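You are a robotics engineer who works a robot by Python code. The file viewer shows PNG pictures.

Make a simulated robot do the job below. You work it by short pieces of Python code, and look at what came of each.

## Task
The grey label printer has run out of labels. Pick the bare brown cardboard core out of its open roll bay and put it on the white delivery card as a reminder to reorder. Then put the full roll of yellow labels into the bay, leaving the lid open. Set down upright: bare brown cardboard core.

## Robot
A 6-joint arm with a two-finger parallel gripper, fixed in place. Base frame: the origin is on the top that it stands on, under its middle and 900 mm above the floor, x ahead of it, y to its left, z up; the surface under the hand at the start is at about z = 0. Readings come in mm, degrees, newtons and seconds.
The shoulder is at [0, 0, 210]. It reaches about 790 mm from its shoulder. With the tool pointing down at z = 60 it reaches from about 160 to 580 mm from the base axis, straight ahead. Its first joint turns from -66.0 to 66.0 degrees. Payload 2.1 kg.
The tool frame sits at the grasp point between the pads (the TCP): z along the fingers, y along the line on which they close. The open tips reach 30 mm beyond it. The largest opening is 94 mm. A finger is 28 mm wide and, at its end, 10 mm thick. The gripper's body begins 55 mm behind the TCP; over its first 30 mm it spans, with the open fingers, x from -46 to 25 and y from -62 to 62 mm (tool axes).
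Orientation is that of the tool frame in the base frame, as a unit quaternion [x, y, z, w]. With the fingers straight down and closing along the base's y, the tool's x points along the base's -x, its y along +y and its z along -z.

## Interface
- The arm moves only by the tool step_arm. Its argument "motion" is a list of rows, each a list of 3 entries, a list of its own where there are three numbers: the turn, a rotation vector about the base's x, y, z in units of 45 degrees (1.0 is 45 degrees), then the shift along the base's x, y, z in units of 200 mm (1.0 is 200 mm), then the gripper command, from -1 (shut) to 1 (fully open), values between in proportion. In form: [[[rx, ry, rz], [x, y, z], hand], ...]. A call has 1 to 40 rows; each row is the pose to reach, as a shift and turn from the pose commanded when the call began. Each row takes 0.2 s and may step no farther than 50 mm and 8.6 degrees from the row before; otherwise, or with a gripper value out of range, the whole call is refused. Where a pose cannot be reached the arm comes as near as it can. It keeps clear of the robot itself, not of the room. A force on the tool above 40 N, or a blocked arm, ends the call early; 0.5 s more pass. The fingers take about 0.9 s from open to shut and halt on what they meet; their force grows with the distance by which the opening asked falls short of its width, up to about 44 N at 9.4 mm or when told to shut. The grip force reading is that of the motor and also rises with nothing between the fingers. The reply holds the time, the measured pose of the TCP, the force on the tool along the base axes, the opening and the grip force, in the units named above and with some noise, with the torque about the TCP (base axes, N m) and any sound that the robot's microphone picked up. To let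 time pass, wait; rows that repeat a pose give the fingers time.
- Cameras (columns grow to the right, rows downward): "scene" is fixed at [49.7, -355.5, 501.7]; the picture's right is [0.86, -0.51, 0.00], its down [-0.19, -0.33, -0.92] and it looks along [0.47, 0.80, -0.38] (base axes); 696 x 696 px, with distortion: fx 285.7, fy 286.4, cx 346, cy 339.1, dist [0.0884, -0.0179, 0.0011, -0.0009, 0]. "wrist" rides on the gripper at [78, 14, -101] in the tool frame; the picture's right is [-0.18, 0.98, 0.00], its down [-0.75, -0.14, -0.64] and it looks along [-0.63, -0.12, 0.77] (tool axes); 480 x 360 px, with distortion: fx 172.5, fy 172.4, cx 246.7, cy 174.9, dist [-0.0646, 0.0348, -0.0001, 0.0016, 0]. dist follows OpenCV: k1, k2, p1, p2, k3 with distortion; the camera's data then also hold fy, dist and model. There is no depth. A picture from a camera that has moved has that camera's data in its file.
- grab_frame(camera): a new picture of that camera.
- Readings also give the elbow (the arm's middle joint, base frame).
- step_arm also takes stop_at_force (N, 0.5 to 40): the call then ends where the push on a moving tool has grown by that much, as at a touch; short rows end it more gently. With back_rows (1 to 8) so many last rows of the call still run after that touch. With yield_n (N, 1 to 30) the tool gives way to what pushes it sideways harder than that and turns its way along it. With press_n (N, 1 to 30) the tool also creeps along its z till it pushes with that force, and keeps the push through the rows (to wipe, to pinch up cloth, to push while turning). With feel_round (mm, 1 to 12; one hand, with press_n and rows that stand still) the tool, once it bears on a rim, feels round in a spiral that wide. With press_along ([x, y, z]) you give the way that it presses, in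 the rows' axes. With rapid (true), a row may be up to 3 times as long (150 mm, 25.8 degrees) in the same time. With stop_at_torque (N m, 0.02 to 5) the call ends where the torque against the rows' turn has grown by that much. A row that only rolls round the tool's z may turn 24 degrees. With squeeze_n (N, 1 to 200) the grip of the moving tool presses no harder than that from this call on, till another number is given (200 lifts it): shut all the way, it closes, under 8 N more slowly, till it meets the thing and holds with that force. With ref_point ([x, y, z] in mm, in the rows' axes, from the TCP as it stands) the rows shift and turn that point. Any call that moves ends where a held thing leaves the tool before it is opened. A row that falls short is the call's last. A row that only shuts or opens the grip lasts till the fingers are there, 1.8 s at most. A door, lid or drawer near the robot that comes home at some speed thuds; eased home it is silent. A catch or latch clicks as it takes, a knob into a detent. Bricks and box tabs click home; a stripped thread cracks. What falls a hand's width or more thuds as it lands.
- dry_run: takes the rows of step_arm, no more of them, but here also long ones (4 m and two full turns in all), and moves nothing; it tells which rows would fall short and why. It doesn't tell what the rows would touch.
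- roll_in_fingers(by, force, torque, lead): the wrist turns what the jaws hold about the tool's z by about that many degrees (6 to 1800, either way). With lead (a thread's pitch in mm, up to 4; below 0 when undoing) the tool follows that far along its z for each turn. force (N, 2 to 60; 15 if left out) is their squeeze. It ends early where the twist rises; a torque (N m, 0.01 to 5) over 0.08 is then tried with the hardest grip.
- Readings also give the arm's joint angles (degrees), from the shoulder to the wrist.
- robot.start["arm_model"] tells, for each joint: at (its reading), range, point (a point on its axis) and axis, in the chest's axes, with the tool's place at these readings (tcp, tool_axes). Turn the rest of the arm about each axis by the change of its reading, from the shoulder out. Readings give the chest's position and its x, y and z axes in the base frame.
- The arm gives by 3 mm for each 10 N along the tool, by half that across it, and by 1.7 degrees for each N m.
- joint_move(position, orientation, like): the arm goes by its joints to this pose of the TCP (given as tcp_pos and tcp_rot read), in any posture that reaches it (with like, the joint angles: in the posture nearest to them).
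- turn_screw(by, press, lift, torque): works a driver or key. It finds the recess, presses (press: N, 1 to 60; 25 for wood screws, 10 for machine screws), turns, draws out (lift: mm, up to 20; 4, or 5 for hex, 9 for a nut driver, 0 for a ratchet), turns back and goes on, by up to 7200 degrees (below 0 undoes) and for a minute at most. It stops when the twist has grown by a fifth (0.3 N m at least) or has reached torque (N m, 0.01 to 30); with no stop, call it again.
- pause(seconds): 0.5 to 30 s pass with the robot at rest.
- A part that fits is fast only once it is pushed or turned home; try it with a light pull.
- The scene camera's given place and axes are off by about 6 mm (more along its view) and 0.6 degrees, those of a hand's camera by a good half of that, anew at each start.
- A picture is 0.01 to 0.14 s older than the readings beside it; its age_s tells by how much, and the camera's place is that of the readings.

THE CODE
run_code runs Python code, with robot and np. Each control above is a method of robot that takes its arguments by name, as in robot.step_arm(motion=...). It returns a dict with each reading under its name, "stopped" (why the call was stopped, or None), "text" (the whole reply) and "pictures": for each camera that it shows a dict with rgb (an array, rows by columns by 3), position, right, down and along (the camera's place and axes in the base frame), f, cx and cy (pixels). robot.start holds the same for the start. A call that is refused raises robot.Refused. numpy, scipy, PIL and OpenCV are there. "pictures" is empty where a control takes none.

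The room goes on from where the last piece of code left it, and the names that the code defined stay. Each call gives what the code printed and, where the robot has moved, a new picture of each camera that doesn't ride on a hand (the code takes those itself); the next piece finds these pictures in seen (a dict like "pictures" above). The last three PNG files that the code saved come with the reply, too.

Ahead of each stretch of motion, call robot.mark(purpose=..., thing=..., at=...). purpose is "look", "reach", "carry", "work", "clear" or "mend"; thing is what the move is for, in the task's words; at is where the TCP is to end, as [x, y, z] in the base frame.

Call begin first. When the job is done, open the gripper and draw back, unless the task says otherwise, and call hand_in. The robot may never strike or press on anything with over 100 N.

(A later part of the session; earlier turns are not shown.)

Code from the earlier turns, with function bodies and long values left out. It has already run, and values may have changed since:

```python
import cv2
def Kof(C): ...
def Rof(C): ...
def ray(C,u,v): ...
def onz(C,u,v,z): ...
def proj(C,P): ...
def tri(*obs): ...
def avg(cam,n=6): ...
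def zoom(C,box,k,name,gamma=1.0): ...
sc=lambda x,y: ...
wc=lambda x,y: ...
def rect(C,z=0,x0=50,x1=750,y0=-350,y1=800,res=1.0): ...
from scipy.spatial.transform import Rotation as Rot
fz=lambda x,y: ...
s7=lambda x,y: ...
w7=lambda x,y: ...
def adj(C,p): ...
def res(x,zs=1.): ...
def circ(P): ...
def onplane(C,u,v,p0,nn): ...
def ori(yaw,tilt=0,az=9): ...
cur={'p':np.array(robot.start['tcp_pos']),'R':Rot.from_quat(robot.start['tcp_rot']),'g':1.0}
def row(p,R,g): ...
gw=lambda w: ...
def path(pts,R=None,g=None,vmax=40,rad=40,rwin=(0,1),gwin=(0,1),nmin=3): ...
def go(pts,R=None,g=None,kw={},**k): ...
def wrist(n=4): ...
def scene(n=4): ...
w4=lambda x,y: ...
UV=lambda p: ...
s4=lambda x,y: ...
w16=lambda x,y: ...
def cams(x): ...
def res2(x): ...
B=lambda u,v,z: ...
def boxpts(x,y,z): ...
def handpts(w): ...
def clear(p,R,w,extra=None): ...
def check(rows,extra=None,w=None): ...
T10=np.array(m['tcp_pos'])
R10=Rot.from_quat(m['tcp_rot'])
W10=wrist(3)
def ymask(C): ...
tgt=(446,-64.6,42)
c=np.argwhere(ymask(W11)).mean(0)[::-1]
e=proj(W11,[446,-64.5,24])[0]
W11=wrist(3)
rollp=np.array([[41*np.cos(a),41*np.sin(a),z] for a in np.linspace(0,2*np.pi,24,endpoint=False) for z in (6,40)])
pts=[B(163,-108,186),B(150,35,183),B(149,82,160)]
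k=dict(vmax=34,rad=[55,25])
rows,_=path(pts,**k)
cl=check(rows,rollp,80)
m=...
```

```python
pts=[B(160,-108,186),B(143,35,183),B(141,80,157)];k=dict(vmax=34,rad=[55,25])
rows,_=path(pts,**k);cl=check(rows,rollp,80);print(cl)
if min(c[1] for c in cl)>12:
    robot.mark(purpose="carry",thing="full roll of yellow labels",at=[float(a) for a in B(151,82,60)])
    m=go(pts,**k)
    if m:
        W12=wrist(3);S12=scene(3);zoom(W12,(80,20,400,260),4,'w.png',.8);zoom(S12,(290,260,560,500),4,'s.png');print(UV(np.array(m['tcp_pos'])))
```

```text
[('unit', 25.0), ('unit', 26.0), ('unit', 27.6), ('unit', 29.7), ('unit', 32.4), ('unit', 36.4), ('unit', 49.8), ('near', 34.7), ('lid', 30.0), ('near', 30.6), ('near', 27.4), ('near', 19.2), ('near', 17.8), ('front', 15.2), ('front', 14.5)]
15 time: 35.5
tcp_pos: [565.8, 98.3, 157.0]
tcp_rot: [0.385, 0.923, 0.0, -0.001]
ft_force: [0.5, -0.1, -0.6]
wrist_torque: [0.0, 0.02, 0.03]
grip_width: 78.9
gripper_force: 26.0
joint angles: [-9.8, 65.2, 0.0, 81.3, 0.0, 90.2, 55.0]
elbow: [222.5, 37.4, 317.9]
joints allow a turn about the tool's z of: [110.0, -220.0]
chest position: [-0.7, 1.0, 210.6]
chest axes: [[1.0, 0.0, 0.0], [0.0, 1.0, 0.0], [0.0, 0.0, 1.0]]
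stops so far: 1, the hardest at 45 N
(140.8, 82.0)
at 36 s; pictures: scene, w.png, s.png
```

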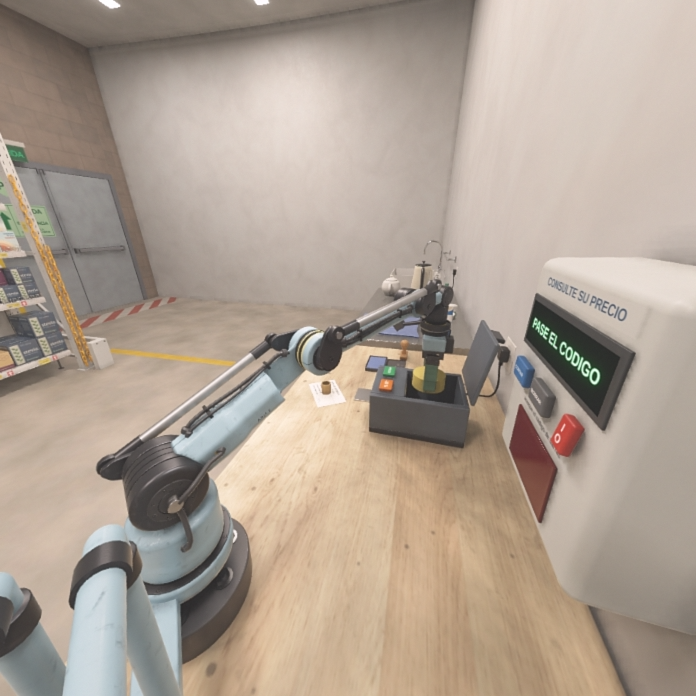

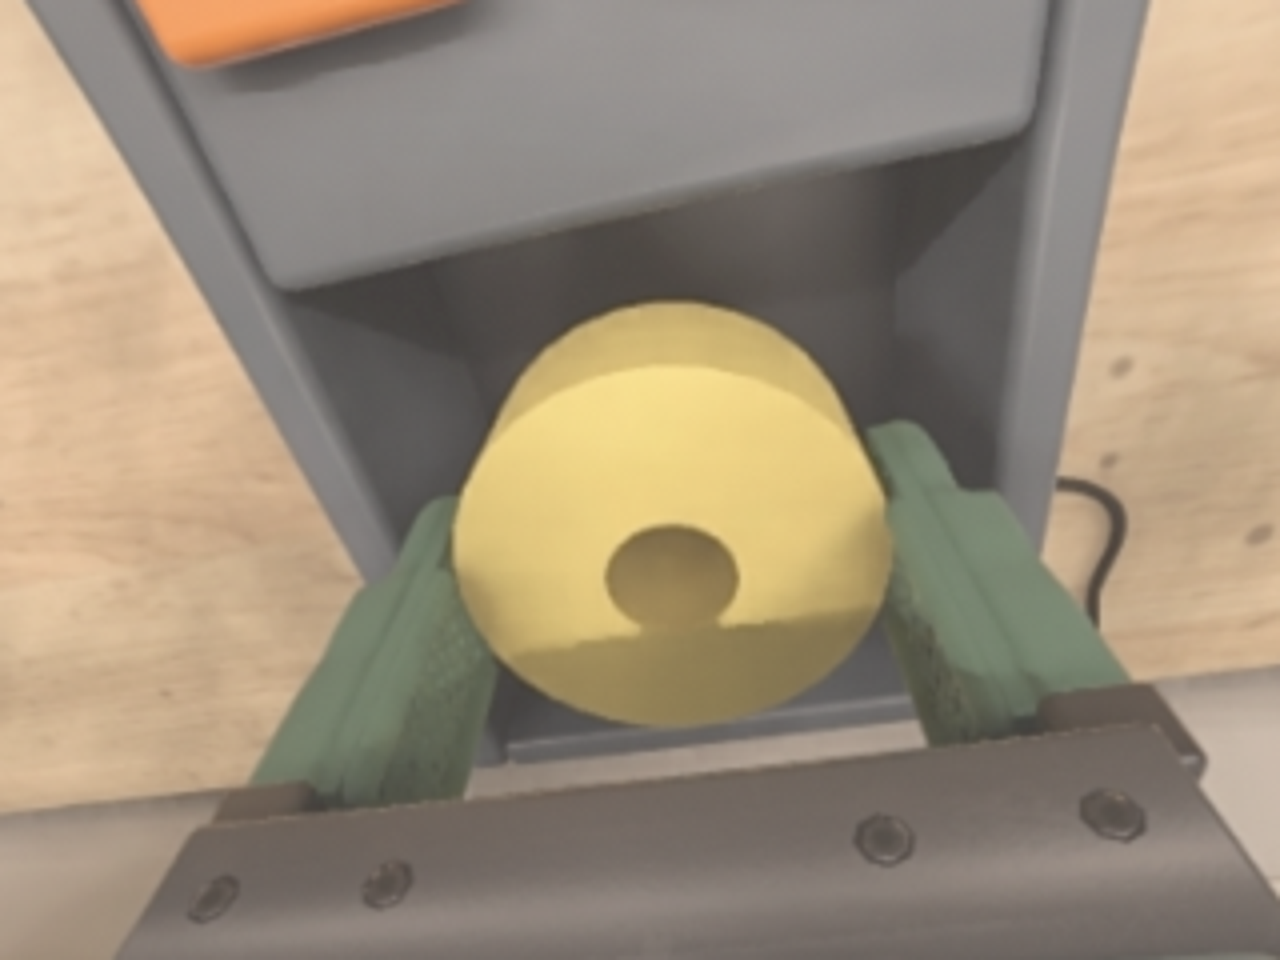

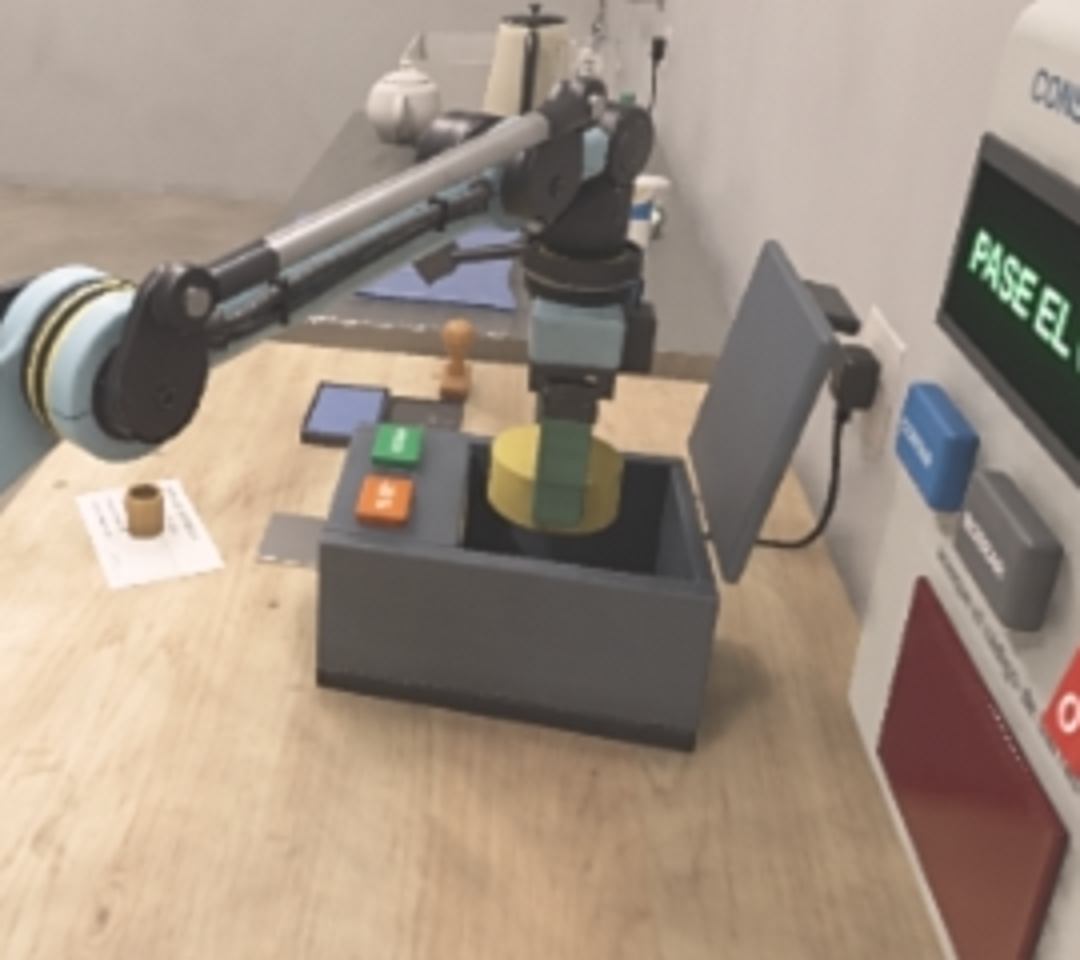

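```python
a=UV(onz(W12,*w4(280,288),112));b=UV(onz(W12,*w4(1032,126),112))
c,d=circ([onz(W12,*w4(*p),157-40+35) for p in [(453,545),(505,425),(675,364),(835,420),(892,545),(830,670),(672,727),(520,678)]]);print(a,b,UV(np.r_[c,0]),d)
dv=(a[1]+b[1])/2-UV(np.r_[c,0])[1];print(dv)
if abs(dv)<5:
    v=80+dv
    zs=[152,140,125,110,95,82,73,68,65,63,61.5,60,58.5,57,55.5]
    rows=[row(B(np.interp(z,[100,157],[151,141]),np.interp(z,[125,157],[v,80]),z),cur['R'],-1) for z in zs]
    d=robot.dry_run(motion=rows)['text'];print(d)
    if 'every row' in d:
        robot.mark(purpose="carry",thing="full roll of yellow labels",at=[float(a) for a in B(151,82,60)])
        m=robot.step_arm(motion=rows,stop_at_force=4);print(m['text'],UV(np.array(m['tcp_pos'])))
        cur['p']=np.array(m['tcp_pos'])
        W13=wrist(3);S13=scene(3);zoom(W13,(0,0,480,300),3,'w.png',.7);zoom(S13,(290,260,560,500),4,'s.png')
```

```text
(83.4, 12.3) (82.7, 153.0) (138.3, 80.5) 80.4
2.1500000000000057
every row is in reach
time: 40.9
tcp_pos: [574.3, 91.5, 61.3]
tcp_rot: [0.385, 0.923, 0.0, -0.001]
ft_force: [0.4, -0.2, 0.4]
wrist_torque: [-0.04, -0.06, 0.03]
grip_width: 78.9
gripper_force: 26.4
joint angles: [-9.1, 69.9, 0.0, 99.0, 0.0, 90.1, 54.3]
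elbow: [230.8, 37.2, 297.4]
joints allow a turn about the tool's z of: [110.0, -220.0]
chest position: [-0.7, 1.0, 210.6]
chest axes: [[1.0, 0.0, 0.0], [0.0, 1.0, 0.0], [0.0, 0.0, 1.0]]
stops so far: 1, the hardest at 45 N
stopped in row 14: the force on the tool changed by as much as was asked; the commanded pose now lies on the row's line, as far along as the tool got (151.6, 83.2)
at 41 s; pictures: scene, w.png, s.png
```

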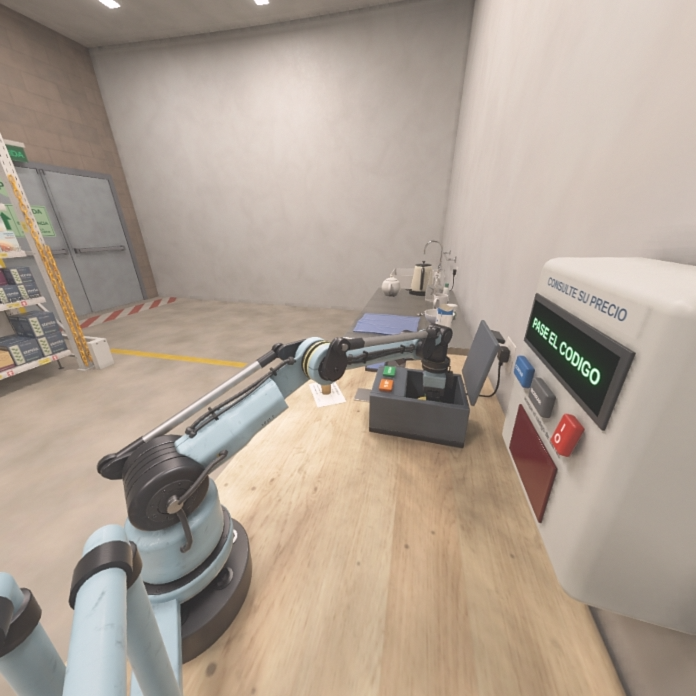

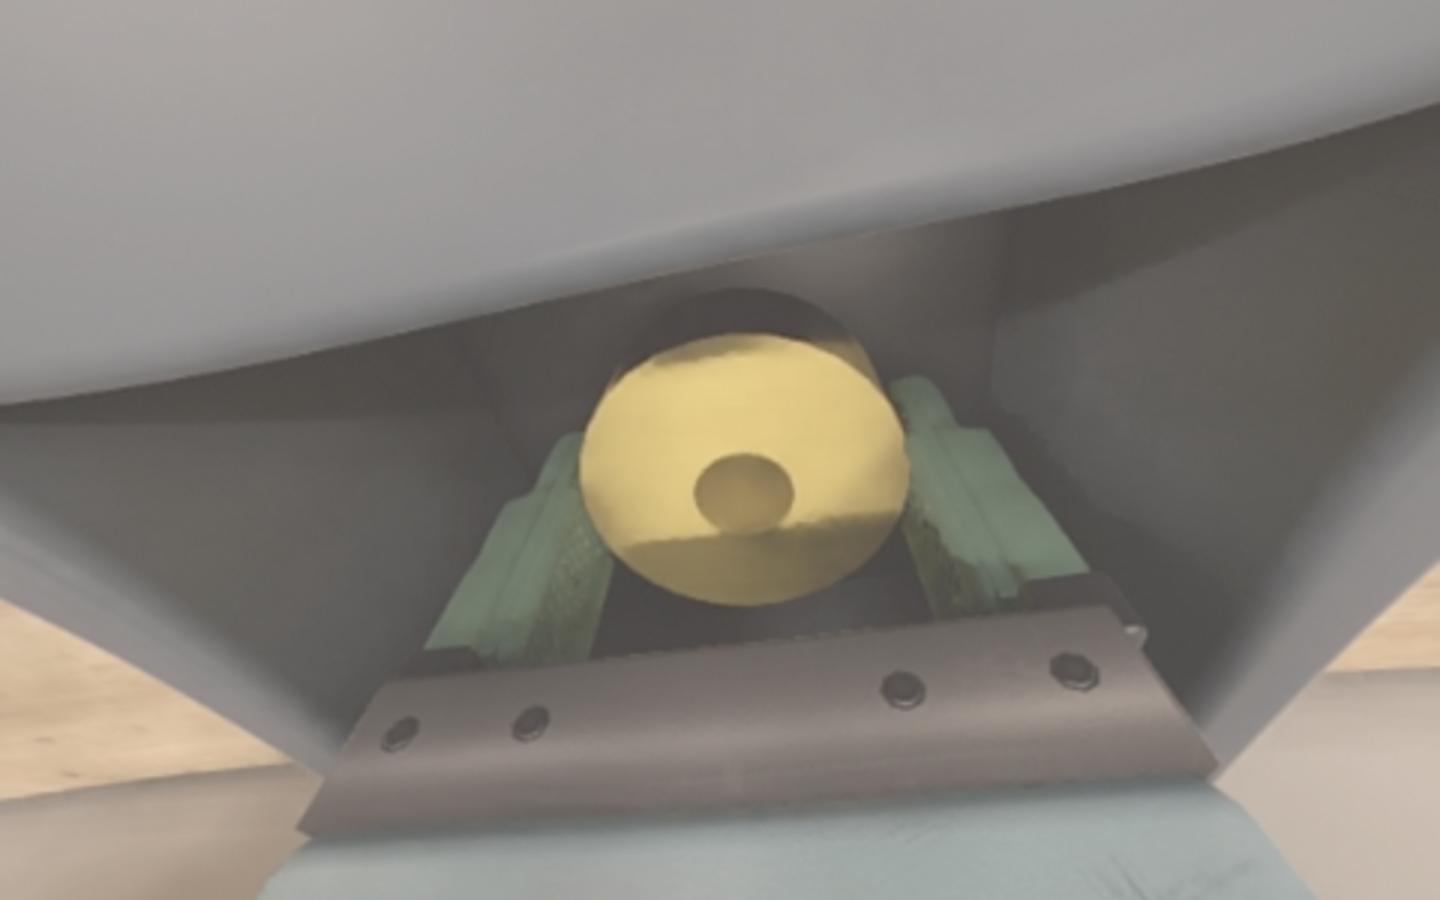

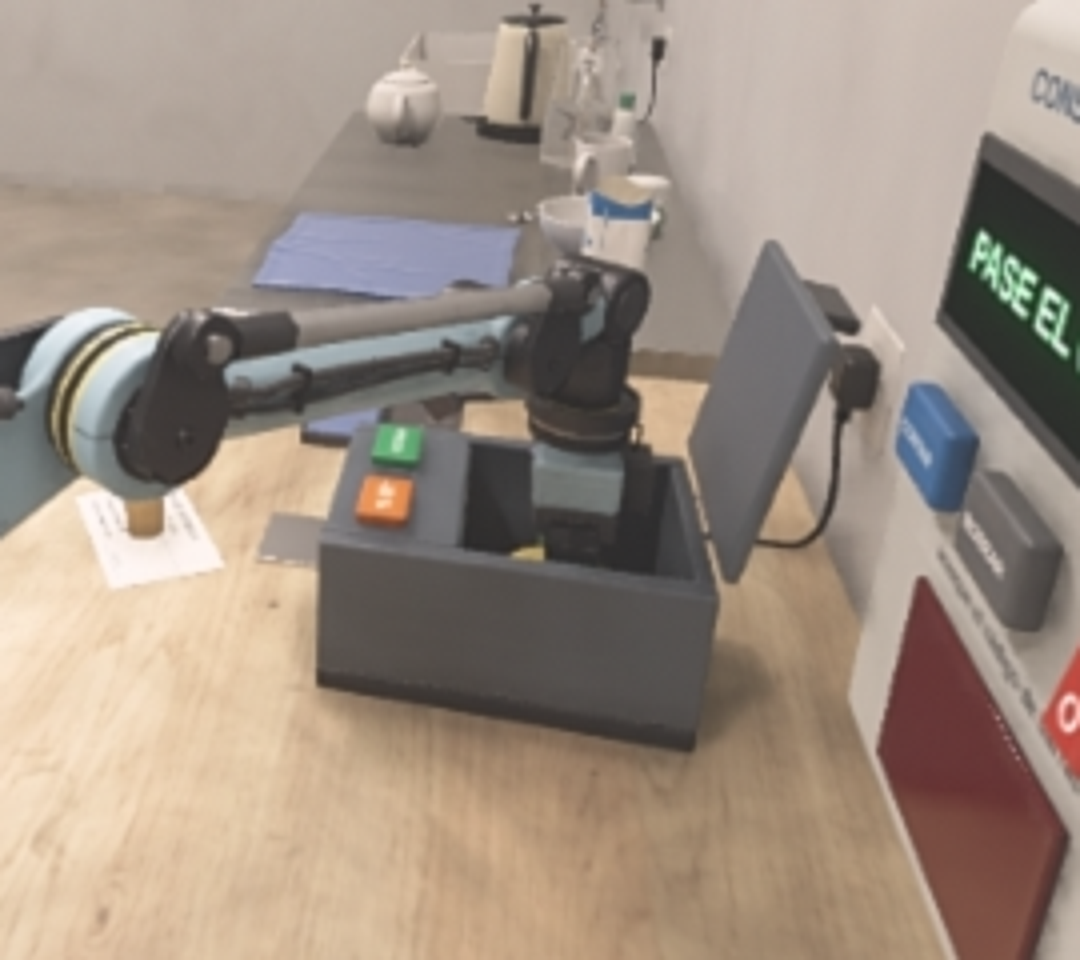

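```python
end=B(85,55,250)
robot.mark(purpose="clear",thing="full roll of yellow labels",at=[float(a) for a in end])
m=robot.step_arm(motion=[[[0,0,0],[0,0,0],gw(92)]]);print(m['grip_width'],m['ft_force'],m['stopped']);cur['g']=gw(92)
pts=[B(150,82.5,125),B(125,80,180),end];k=dict(vmax=32,rad=[25,30])
rows,_=path(pts,**k);cl=check(rows);print(cl)
if m['grip_width']>88 and min(c[1] for c in cl)>3:
    m=go(pts,**k)
    W14=wrist(3);S14=scene(3);zoom(W14,(0,0,480,300),3,'w.png',.8);zoom(S14,(290,260,560,500),4,'s.png')
```

```text
91.9 [0.1, 0.8, -0.6] None
[('far', 4.8), ('far', 7.0), ('far', 7.2), ('far', 12.6), ('near', 13.6), ('near', 33.6), ('near', 56.8), ('btn', 74.0), ('btn', 85.3), ('btn', 93.7), ('btn', 96.7)]
11 time: 44.1
tcp_pos: [507.5, 120.5, 247.6]
tcp_rot: [0.385, 0.923, 0.0, -0.001]
ft_force: [-0.6, 0.3, 0.4]
wrist_torque: [-0.02, -0.02, -0.01]
grip_width: 91.9
gripper_force: 0.1
joint angles: [-13.3, 45.4, 0.0, 76.3, 0.0, 90.1, 58.5]
elbow: [174.8, 41.8, 385.6]
joints allow a turn about the tool's z of: [110.0, -230.0]
chest position: [-0.7, 1.0, 210.6]
chest axes: [[1.0, 0.0, 0.0], [0.0, 1.0, 0.0], [0.0, 0.0, 1.0]]
stops so far: 1, the hardest at 45 N
at 44 s; pictures: scene, w.png, s.png
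```

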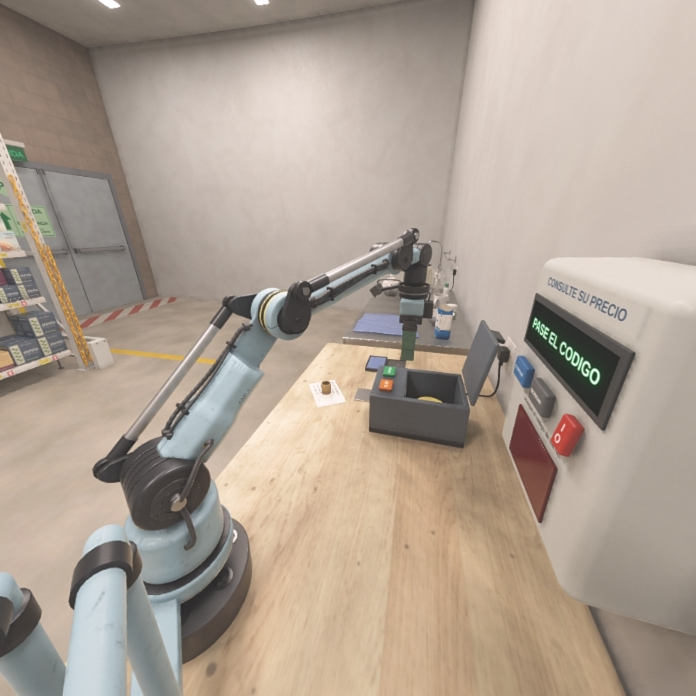

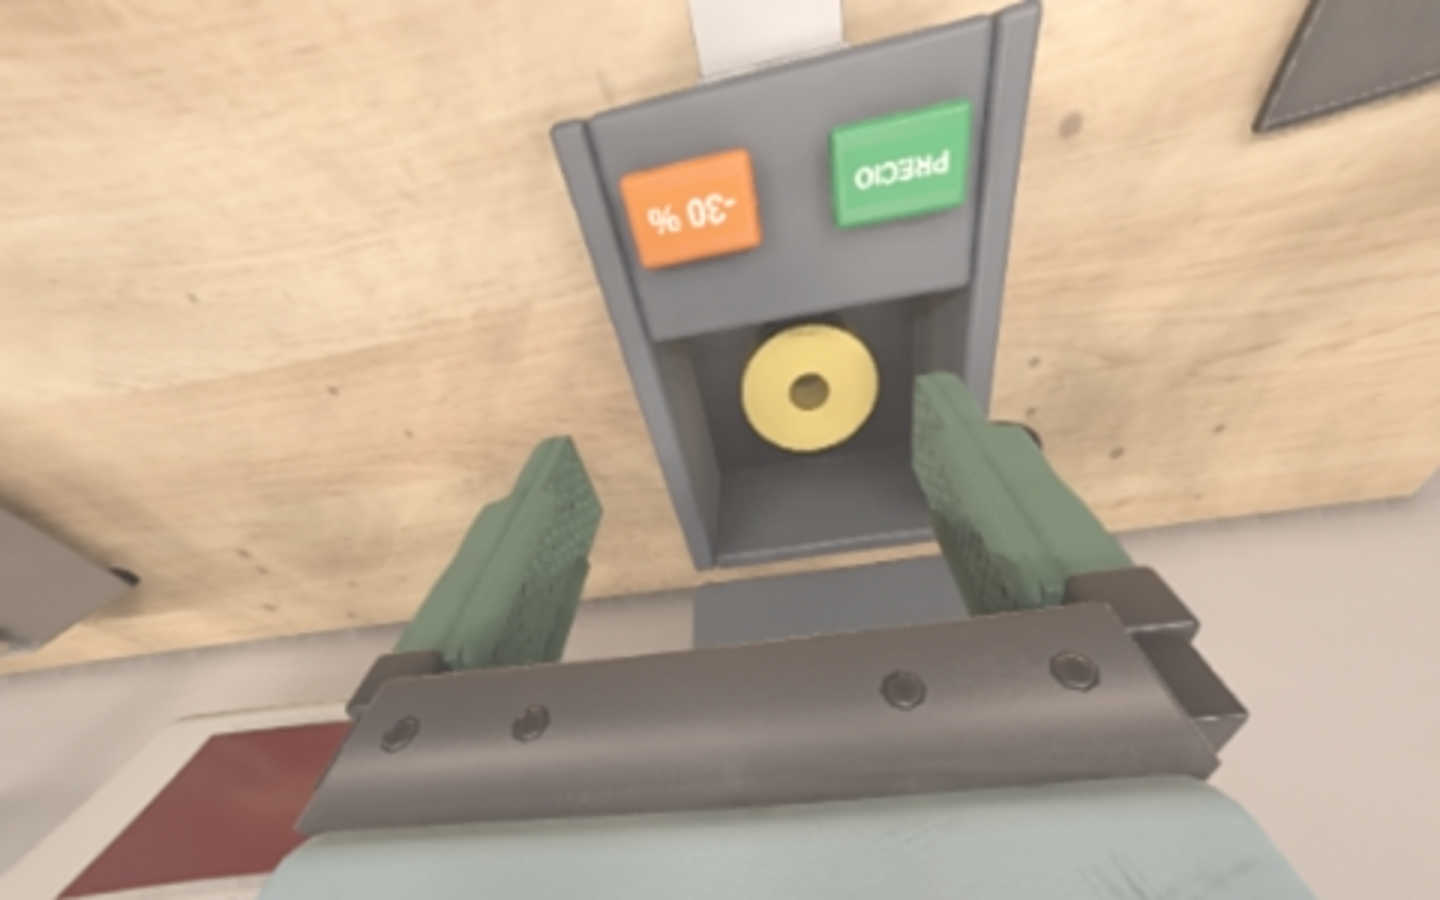

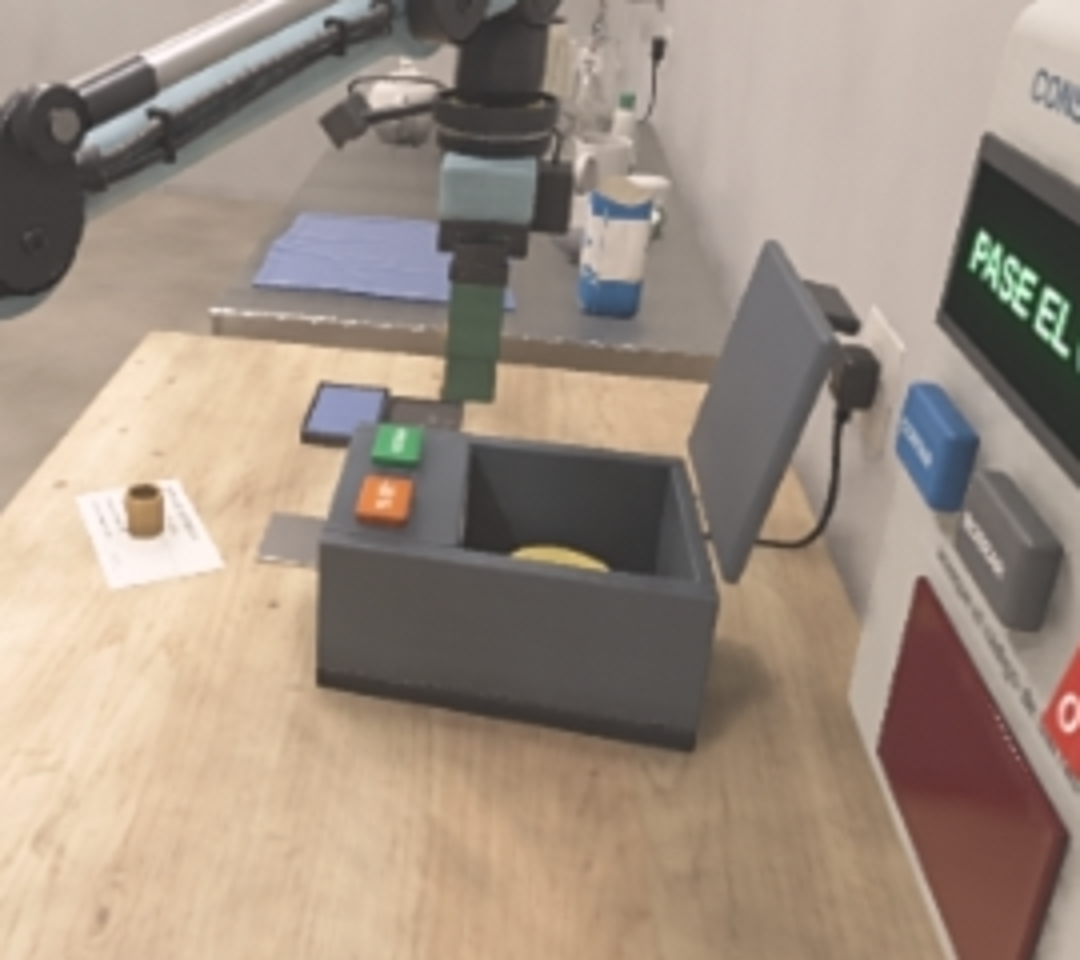

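Request:
hand_in()

```text
Handed in.
```

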